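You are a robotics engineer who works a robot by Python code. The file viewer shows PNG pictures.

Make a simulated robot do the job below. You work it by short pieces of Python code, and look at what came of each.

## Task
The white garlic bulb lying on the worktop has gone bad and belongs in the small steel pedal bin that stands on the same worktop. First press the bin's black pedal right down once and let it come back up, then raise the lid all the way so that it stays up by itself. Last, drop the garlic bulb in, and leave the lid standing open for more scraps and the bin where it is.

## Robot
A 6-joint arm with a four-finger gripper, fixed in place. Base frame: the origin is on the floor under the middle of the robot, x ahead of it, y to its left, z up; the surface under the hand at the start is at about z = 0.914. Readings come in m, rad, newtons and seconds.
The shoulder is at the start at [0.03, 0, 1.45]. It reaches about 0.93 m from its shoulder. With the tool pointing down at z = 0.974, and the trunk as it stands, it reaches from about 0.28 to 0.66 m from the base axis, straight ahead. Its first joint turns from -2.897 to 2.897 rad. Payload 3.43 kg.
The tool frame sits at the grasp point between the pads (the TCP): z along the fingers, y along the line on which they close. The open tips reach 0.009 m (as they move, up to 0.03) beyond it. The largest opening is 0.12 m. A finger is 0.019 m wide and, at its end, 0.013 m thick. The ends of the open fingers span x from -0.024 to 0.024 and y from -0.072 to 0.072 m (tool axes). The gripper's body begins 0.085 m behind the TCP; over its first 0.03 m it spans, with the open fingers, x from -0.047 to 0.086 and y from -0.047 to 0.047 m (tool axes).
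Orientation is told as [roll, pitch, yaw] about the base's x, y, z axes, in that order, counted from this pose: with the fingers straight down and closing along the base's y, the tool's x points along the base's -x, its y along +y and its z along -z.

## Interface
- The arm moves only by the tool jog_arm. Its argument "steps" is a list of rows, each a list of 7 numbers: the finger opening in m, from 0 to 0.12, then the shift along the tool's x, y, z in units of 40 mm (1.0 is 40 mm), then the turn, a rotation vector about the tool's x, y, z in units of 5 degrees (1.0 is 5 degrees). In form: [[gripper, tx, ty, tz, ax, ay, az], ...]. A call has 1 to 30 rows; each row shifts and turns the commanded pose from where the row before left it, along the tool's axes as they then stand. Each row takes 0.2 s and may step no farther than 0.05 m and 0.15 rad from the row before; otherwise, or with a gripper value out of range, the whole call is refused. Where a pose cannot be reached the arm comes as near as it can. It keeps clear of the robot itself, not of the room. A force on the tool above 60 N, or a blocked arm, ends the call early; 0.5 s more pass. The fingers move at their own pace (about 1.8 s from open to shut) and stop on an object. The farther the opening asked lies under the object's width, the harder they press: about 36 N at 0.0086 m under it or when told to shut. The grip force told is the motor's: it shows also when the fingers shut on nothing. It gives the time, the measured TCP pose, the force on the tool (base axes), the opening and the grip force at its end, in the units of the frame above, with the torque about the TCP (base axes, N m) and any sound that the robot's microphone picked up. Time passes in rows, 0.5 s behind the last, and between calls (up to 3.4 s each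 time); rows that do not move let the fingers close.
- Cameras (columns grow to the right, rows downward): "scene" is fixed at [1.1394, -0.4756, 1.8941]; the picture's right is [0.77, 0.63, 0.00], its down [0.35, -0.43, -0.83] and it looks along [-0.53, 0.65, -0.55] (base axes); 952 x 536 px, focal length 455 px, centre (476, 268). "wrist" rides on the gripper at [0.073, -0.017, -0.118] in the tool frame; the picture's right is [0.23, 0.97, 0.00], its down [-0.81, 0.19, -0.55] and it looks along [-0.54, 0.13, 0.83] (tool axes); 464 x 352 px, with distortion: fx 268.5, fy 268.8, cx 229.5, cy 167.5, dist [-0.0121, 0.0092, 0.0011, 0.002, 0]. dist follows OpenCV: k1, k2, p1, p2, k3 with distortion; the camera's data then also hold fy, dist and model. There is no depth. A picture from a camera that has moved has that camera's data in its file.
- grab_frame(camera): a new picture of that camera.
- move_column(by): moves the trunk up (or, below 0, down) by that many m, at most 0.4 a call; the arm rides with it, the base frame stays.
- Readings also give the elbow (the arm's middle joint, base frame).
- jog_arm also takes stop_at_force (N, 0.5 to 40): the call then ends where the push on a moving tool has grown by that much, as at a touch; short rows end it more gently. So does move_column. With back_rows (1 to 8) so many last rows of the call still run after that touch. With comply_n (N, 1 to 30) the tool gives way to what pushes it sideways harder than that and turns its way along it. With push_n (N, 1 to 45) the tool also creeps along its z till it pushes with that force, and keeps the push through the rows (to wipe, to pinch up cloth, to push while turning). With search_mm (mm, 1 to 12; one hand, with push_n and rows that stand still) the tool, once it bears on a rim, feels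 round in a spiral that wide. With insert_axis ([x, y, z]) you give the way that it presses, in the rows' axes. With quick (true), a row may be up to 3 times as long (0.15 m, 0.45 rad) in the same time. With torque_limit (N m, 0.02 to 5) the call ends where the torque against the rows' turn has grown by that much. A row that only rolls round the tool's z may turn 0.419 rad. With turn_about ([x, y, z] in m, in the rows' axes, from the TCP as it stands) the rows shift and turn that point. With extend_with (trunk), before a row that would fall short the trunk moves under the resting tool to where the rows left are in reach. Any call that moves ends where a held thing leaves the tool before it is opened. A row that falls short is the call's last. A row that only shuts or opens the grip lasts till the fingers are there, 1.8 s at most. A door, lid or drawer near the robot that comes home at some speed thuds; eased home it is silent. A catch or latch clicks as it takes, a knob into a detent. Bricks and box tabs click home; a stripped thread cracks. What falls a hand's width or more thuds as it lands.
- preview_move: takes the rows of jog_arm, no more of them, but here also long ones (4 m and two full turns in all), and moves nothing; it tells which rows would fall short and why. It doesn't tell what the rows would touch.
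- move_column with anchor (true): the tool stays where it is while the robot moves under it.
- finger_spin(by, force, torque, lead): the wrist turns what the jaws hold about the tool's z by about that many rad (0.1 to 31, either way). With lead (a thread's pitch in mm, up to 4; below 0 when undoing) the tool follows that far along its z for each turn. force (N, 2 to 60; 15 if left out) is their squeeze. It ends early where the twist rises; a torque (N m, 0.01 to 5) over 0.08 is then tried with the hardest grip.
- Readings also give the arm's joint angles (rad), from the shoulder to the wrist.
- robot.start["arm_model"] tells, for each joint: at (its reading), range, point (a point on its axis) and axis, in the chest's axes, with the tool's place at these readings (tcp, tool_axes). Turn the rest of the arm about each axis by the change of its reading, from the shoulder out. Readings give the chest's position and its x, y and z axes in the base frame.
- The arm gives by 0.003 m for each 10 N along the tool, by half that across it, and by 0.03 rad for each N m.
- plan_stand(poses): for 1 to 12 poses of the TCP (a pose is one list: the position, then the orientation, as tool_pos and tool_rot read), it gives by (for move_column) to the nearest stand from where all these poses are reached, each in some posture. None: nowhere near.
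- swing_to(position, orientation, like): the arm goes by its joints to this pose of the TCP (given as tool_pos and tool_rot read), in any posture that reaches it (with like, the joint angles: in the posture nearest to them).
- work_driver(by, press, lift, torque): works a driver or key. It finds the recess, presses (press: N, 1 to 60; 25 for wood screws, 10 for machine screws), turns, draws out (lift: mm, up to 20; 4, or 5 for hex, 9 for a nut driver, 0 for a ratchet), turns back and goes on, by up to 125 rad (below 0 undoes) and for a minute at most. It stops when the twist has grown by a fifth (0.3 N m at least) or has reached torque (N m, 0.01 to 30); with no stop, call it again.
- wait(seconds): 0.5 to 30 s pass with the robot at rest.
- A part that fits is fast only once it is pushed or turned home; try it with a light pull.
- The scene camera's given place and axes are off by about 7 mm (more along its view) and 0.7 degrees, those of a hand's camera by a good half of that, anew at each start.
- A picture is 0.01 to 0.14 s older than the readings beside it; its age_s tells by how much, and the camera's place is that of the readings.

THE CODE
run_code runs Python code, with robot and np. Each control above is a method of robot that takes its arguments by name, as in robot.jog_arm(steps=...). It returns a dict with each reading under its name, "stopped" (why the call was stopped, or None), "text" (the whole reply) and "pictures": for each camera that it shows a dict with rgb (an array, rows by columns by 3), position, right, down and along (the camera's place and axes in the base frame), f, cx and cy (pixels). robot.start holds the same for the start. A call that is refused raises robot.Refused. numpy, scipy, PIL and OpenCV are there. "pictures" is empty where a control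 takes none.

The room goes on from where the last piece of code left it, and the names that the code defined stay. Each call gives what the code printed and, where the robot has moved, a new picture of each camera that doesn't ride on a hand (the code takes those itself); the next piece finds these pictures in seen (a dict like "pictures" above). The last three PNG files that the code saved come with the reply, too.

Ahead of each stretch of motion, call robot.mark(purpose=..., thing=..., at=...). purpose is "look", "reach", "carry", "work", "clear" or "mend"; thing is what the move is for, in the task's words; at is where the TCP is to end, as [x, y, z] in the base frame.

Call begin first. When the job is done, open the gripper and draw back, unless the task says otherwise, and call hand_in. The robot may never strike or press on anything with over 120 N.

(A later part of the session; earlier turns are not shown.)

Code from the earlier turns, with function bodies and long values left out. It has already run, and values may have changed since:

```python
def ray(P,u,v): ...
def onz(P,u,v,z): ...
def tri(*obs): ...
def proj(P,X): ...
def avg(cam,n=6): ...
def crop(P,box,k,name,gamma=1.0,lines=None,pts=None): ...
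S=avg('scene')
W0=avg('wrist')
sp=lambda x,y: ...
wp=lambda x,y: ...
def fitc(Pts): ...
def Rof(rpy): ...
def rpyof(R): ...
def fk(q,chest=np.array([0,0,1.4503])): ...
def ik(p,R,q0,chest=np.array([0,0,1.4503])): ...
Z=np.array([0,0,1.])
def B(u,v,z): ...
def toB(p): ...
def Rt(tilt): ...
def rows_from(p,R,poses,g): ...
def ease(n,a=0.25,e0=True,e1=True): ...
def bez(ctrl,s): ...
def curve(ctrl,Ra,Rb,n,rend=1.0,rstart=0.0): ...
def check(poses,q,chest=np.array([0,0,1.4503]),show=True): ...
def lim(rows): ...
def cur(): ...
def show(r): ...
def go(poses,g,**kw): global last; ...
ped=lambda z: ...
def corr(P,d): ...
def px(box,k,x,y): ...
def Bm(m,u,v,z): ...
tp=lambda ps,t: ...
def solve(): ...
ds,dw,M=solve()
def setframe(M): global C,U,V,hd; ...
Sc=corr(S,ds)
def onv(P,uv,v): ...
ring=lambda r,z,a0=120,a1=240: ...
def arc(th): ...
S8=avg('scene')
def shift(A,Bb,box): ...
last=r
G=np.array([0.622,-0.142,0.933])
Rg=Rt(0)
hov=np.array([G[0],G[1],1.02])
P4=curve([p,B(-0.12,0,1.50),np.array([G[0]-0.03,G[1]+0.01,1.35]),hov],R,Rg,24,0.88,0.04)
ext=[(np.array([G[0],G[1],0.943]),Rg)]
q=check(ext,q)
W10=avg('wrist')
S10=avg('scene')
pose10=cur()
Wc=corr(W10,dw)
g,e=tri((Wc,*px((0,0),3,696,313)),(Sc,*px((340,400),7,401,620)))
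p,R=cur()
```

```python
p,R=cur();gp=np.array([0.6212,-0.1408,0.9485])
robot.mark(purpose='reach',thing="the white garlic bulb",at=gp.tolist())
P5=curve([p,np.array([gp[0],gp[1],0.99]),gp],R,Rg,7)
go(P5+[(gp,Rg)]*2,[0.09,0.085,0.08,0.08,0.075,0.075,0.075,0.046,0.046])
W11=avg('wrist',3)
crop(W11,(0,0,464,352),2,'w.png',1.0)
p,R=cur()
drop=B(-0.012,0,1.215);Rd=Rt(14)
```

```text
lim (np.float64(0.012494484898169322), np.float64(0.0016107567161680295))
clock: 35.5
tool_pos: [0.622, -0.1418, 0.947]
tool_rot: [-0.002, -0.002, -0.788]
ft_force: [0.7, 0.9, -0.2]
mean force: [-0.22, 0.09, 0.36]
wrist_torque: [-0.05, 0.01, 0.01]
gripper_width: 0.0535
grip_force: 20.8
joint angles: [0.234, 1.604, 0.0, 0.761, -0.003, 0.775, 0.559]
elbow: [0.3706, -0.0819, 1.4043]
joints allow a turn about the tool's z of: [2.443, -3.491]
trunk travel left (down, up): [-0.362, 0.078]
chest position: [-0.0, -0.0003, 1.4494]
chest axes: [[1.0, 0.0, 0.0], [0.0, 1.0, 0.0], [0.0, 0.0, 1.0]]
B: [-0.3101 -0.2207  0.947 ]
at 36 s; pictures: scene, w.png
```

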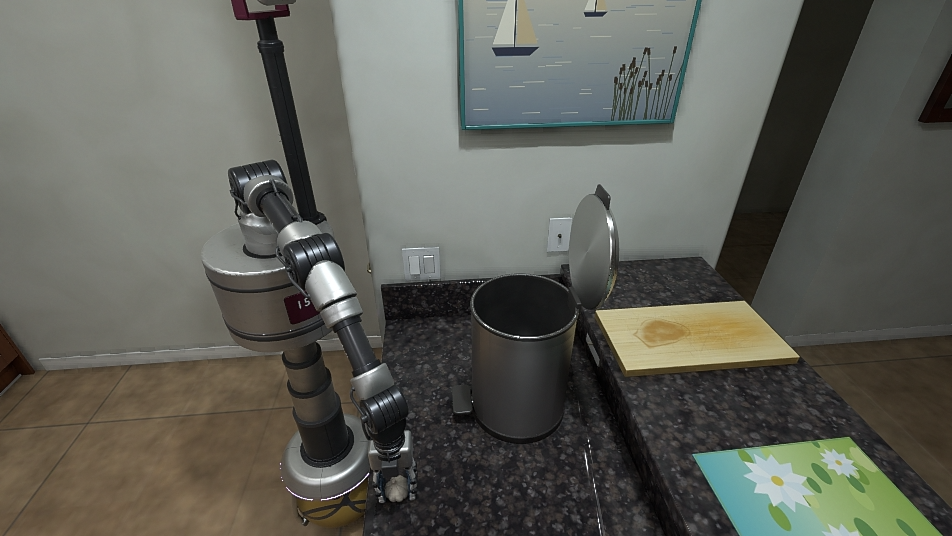

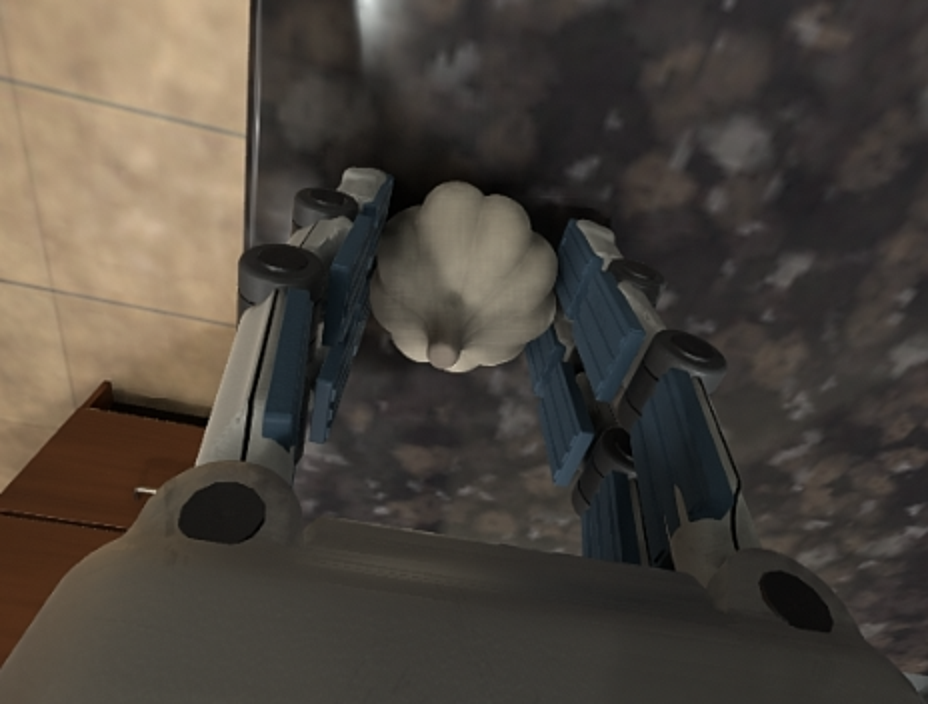

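```python
p,R=cur();drop=B(-0.003,0,1.205);Rd=Rt(13)
P6=curve([p,p+0.40*Z,B(-0.065,0,1.55),drop],R,Rd,27,0.7,0.08)
import itertools
def box(x,y,z): return np.array(list(itertools.product(np.linspace(*x,5),np.linspace(*y,5),np.linspace(*z,7))))
def hand(w): return np.r_[box((-.028,.028),(-w/2-.022,w/2+.022),(-.085,.035)),box((-.05,.05),(-.05,.05),(-.26,-.085)),box((.05,.095),(-.04,.005),(-.15,-.10))]
def clear(poses,w):
    out=[]
    for pp,RR in poses:
        X=pp+hand(w)@RR.T;b=np.array([toB(x) for x in X]);r=np.hypot(b[:,0],b[:,1])
        out.append((np.hypot(np.maximum(np.abs(r-.119)-.006,0),np.maximum(b[:,2]-1.262,0)).min(),0.125-b[:,0].max()))
    return np.array(out).round(3).T
print(clear(P6,.055));print(clear(P6[-1:],.075))
q=check(P6,np.array(last['joint angles']))
print(lim(rows_from(p,R,P6,0.046)),robot.preview_move(steps=rows_from(p,R,P6,0.046))['text'])
```

```text
[[0.185 0.185 0.185 0.183 0.182 0.178 0.172 0.164 0.154 0.145 0.129 0.11
  0.088 0.073 0.07  0.079 0.084 0.078 0.062 0.039 0.027 0.036 0.039 0.04
  0.04  0.033 0.03 ]
 [0.384 0.384 0.384 0.383 0.381 0.377 0.371 0.364 0.354 0.344 0.331 0.316
  0.3   0.28  0.259 0.234 0.207 0.177 0.149 0.125 0.107 0.094 0.085 0.079
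  0.075 0.073 0.072]]
[[0.03 ]
 [0.062]]
[-0.31  -0.221  0.953] [ 0.23  1.59  0.78 -0.    0.78  0.56] dq 0.02 err 0.0000 wrist [-0.31 -0.22  1.2 ]
[-0.31  -0.221  0.965] [ 0.23  1.55  0.82 -0.    0.77  0.56] dq 0.04 err 0.0000 wrist [-0.31 -0.22  1.21]
[-0.309 -0.22   0.982] [ 0.23  1.5   0.88 -0.    0.77  0.56] dq 0.06 err 0.0000 wrist [-0.31 -0.22  1.23]
[-0.308 -0.219  1.004] [ 0.23  1.43  0.94 -0.    0.76  0.56] dq 0.06 err 0.0000 wrist [-0.31 -0.22  1.25]
[-0.306 -0.217  1.032] [0.23 1.36 1.02 0.01 0.76 0.55] dq 0.08 err 0.0000 wrist [-0.31 -0.22  1.28]
[-0.303 -0.214  1.065] [0.23 1.27 1.1  0.03 0.76 0.54] dq 0.09 err 0.0000 wrist [-0.31 -0.21  1.31]
[-0.297 -0.209  1.1  ] [0.22 1.18 1.17 0.05 0.77 0.53] dq 0.09 err 0.0000 wrist [-0.31 -0.21  1.35]
[-0.29  -0.203  1.136] [0.21 1.1  1.22 0.07 0.79 0.53] dq 0.08 err 0.0000 wrist [-0.3  -0.2   1.38]
[-0.282 -0.196  1.17 ] [0.2  1.02 1.26 0.09 0.82 0.53] dq 0.08 err 0.0000 wrist [-0.3  -0.2   1.42]
[-0.271 -0.187  1.204] [0.18 0.95 1.29 0.1  0.85 0.54] dq 0.07 err 0.0000 wrist [-0.29 -0.19  1.45]
[-0.259 -0.176  1.236] [0.16 0.89 1.31 0.11 0.88 0.56] dq 0.06 err 0.0000 wrist [-0.29 -0.18  1.48]
[-0.245 -0.164  1.267] [0.13 0.84 1.31 0.13 0.92 0.58] dq 0.06 err 0.0000 wrist [-0.28 -0.16  1.51]
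[-0.229 -0.15   1.297] [0.1  0.79 1.31 0.14 0.96 0.61] dq 0.05 err 0.0000 wrist [-0.26 -0.15  1.54]
[-0.21  -0.135  1.324] [0.07 0.75 1.3  0.14 0.99 0.65] dq 0.04 err 0.0000 wrist [-0.25 -0.13  1.57]
[-0.189 -0.118  1.347] [0.02 0.72 1.27 0.15 1.03 0.69] dq 0.04 err 0.0000 wrist [-0.23 -0.12  1.59]
[-0.165 -0.098  1.366] [-0.02  0.71  1.24  0.15  1.06  0.74] dq 0.05 err 0.0000 wrist [-0.21 -0.1   1.61]
[-0.138 -0.078  1.378] [-0.08  0.71  1.21  0.16  1.07  0.8 ] dq 0.06 err 0.0000 wrist [-0.19 -0.08  1.62]
[-0.109 -0.056  1.38 ] [-0.13  0.73  1.17  0.16  1.07  0.86] dq 0.06 err 0.0000 wrist [-0.16 -0.06  1.62]
[-0.08  -0.037  1.369] [-0.19  0.78  1.11  0.14  1.07  0.92] dq 0.06 err 0.0000 wrist [-0.14 -0.04  1.61]
[-0.056 -0.022  1.346] [-0.23  0.84  1.07  0.14  1.05  0.96] dq 0.06 err 0.0000 wrist [-0.11 -0.02  1.59]
[-0.038 -0.011  1.317] [-0.26  0.9   1.04  0.13  1.01  0.99] dq 0.07 err 0.0000 wrist [-0.09 -0.01  1.56]
[-0.025 -0.005  1.287] [-0.28  0.96  1.01  0.13  0.98  1.  ] dq 0.06 err 0.0000 wrist [-0.08 -0.01  1.53]
[-0.016 -0.002  1.261] [-0.29  1.02  0.98  0.13  0.95  1.01] dq 0.05 err 0.0000 wrist [-0.07 -0.    1.5 ]
[-0.01  -0.001  1.239] [-0.3   1.06  0.96  0.13  0.92  1.01] dq 0.05 err 0.0000 wrist [-0.07 -0.    1.48]
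[-0.006 -0.     1.223] [-0.3   1.1   0.94  0.13  0.91  1.02] dq 0.04 err 0.0000 wrist [-0.06 -0.    1.46]
[-0.004 -0.     1.211] [-0.3   1.13  0.92  0.13  0.9   1.02] dq 0.03 err 0.0000 wrist [-0.06 -0.    1.45]
[-0.003 -0.     1.205] [-0.3   1.14  0.91  0.13  0.89  1.02] dq 0.01 err 0.0000 wrist [-0.06  0.    1.45]
(np.float64(0.03627641358479297), np.float64(0.017145729300927916)) every row is in reach
at 36 s; pictures: scene
```

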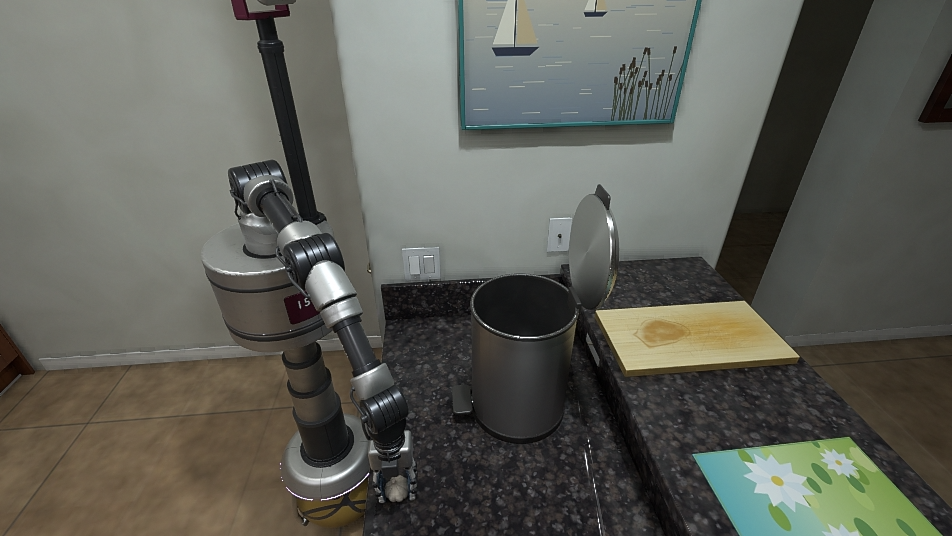

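```python
P6=curve([p,p+0.40*Z,B(-0.055,0,1.555),drop],R,Rd,27,0.7,0.08)
print(clear(P6,.055).min(1))
robot.mark(purpose='carry',thing="the white garlic bulb",at=drop.tolist())
go(P6,0.046)
W12=avg('wrist',3)
crop(W12,(0,0,464,352),2,'w.png',0.7)
```

```text
[0.03  0.072]
lim (np.float64(0.03645748340050529), np.float64(0.017145729300927916))
clock: 41.4
tool_pos: [0.6843, 0.2313, 1.2057]
tool_rot: [0.227, -0.004, -0.791]
ft_force: [0.1, -0.7, -0.2]
wrist_torque: [0.01, 0.01, -0.01]
gripper_width: 0.0535
grip_force: 21.3
joint angles: [-0.305, 1.138, 0.0, 0.915, 0.127, 0.888, 1.026]
elbow: [0.3522, 0.1021, 1.5659]
joints allow a turn about the tool's z of: [1.92, -4.014]
trunk travel left (down, up): [-0.362, 0.078]
chest position: [0.0001, -0.0004, 1.4494]
chest axes: [[1.0, 0.0, -0.0001], [0.0, 1.0, 0.0001], [0.0001, -0.0001, 1.0]]
B: [-0.0025 -0.0006  1.2057]
at 41 s; pictures: scene, w.png
```

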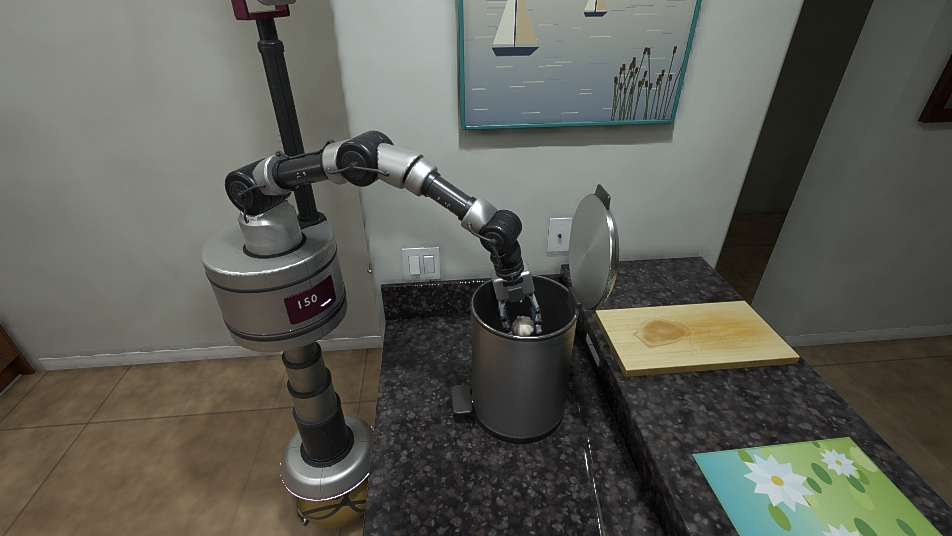

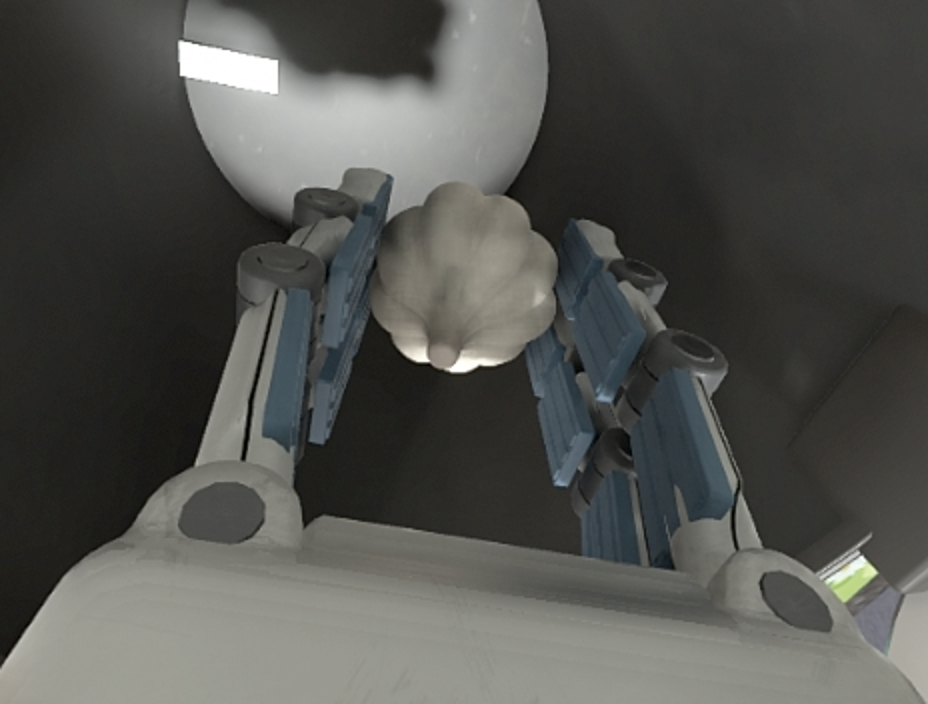

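```python
p,R=cur();end=B(-0.20,-0.03,1.44)
P7=curve([p,p-R[:,2]*0.23,end],R,R,13)
print(clear(P7,.08))
robot.mark(purpose='clear',thing="the white garlic bulb",at=end.tolist())
go([(p,R)],0.08)
W13=avg('wrist',3)
crop(W13,(0,0,464,352),2,'w.png',0.7)
p,R=cur()
P7=curve([p,p-R[:,2]*0.23,end],R,R,13)
go(P7,[0.08]*6+[0.12]*7)
W14=avg('wrist',3);S14=avg('scene')
crop(W14,(0,0,464,352),2,'g.png',0.7)
print('base',shift(S,S14,(448,380,570,448)),'lid',shift(S8,S14,(606,215,625,275)))
crop(S14,(380,150,700,536),3,'s.png',0.7)
```

```text
[[0.029 0.029 0.026 0.024 0.017 0.035 0.061 0.088 0.113 0.133 0.146 0.153
  0.155]
 [0.061 0.065 0.073 0.084 0.097 0.112 0.13  0.152 0.177 0.205 0.231 0.249
  0.257]]
lim (np.float64(0.0), np.float64(0.0))
clock: 42.4
tool_pos: [0.6843, 0.2314, 1.206]
tool_rot: [0.227, -0.004, -0.791]
ft_force: [0.7, -0.3, 0.5]
mean force: [0.08, 0.26, -0.15]
wrist_torque: [-0.02, -0.02, 0.04]
gripper_width: 0.0808
grip_force: 0.1
joint angles: [-0.305, 1.138, 0.0, 0.915, 0.127, 0.89, 1.026]
elbow: [0.3522, 0.1021, 1.5659]
joints allow a turn about the tool's z of: [1.92, -4.014]
trunk travel left (down, up): [-0.362, 0.078]
chest position: [-0.0, -0.0003, 1.4494]
chest axes: [[1.0, 0.0, 0.0], [0.0, 1.0, 0.0], [0.0, 0.0, 1.0]]
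heard: thud
B: [-0.0024 -0.0005  1.206 ]
lim (np.float64(0.03201439042742871), np.float64(2.052954159604634e-17))
clock: 46.2
tool_pos: [0.5648, 0.0702, 1.4395]
tool_rot: [0.23, 0.001, -0.793]
ft_force: [-0.1, 0.6, 0.8]
wrist_torque: [0.02, 0.01, -0.04]
gripper_width: 0.1201
grip_force: 0.0
joint angles: [-0.061, 0.415, 0.0, 1.506, 0.173, 1.052, 0.78]
elbow: [0.2067, 0.0088, 1.7609]
joints allow a turn about the tool's z of: [2.094, -3.665]
trunk travel left (down, up): [-0.362, 0.078]
chest position: [-0.0001, -0.0003, 1.4494]
chest axes: [[1.0, 0.0, 0.0001], [0.0, 1.0, 0.0], [-0.0001, 0.0, 1.0]]
B: [-0.2008 -0.0302  1.4395]
base (array([0.0359, 0.0079], dtype=float32), 0.9495120045047988) lid (array([-0.0022, -0.0063], dtype=float32), 0.9995926883943932)
at 46 s; pictures: scene, w.png, g.png, s.png
```

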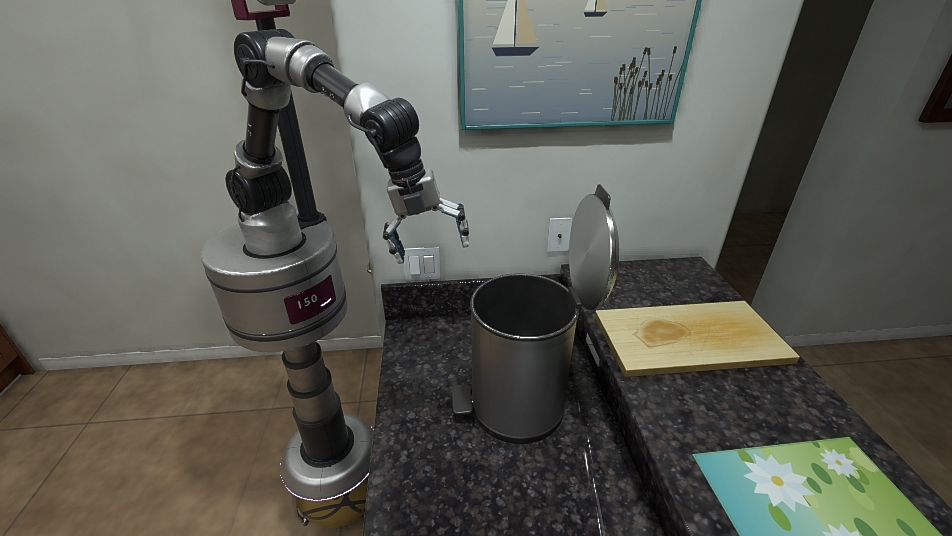

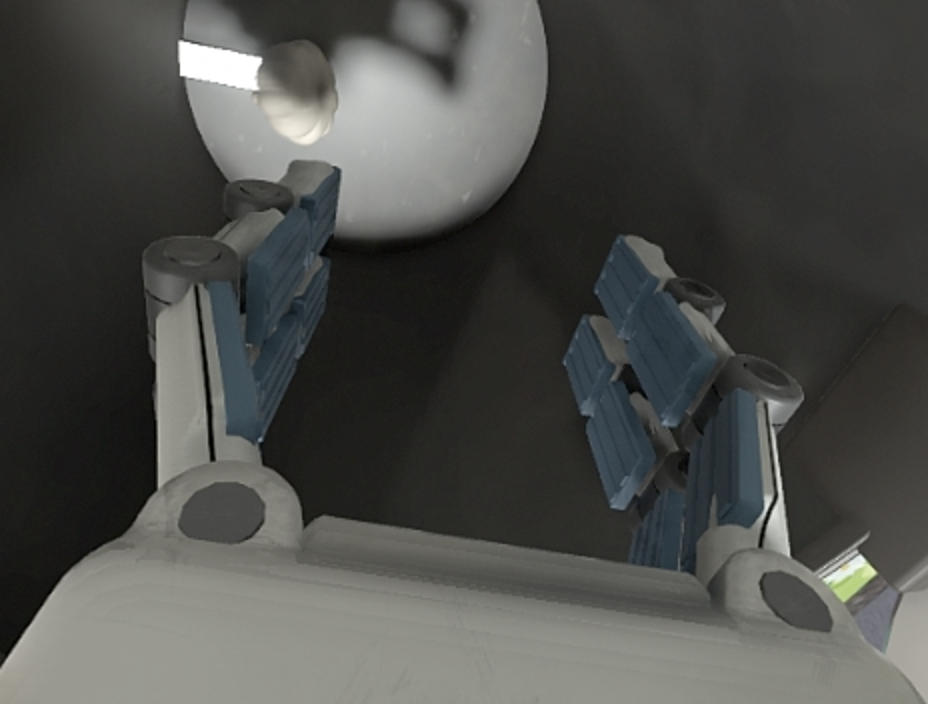

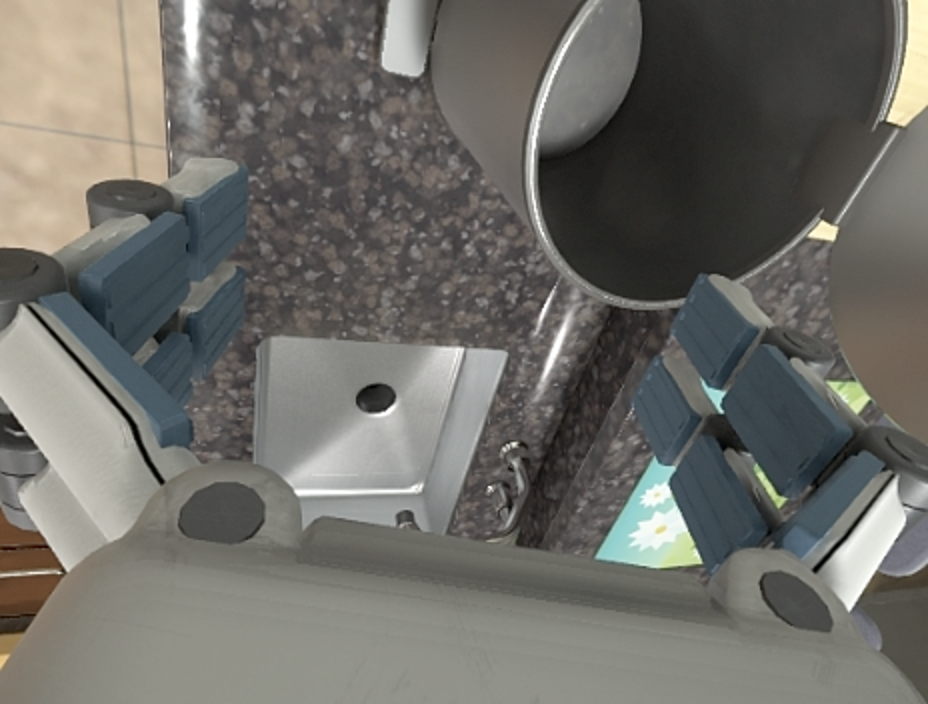

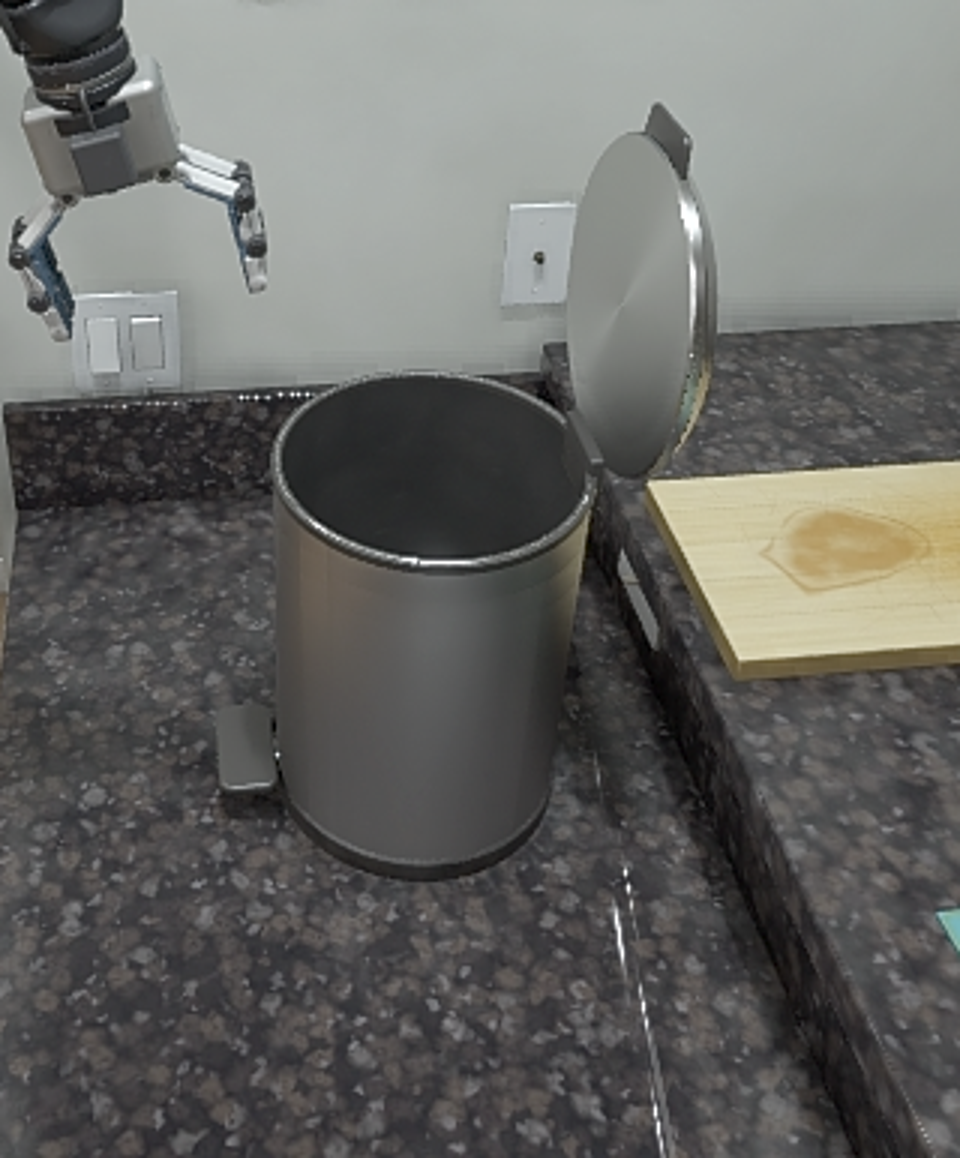

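Request:
hand_in()

```text
Handed in.
```

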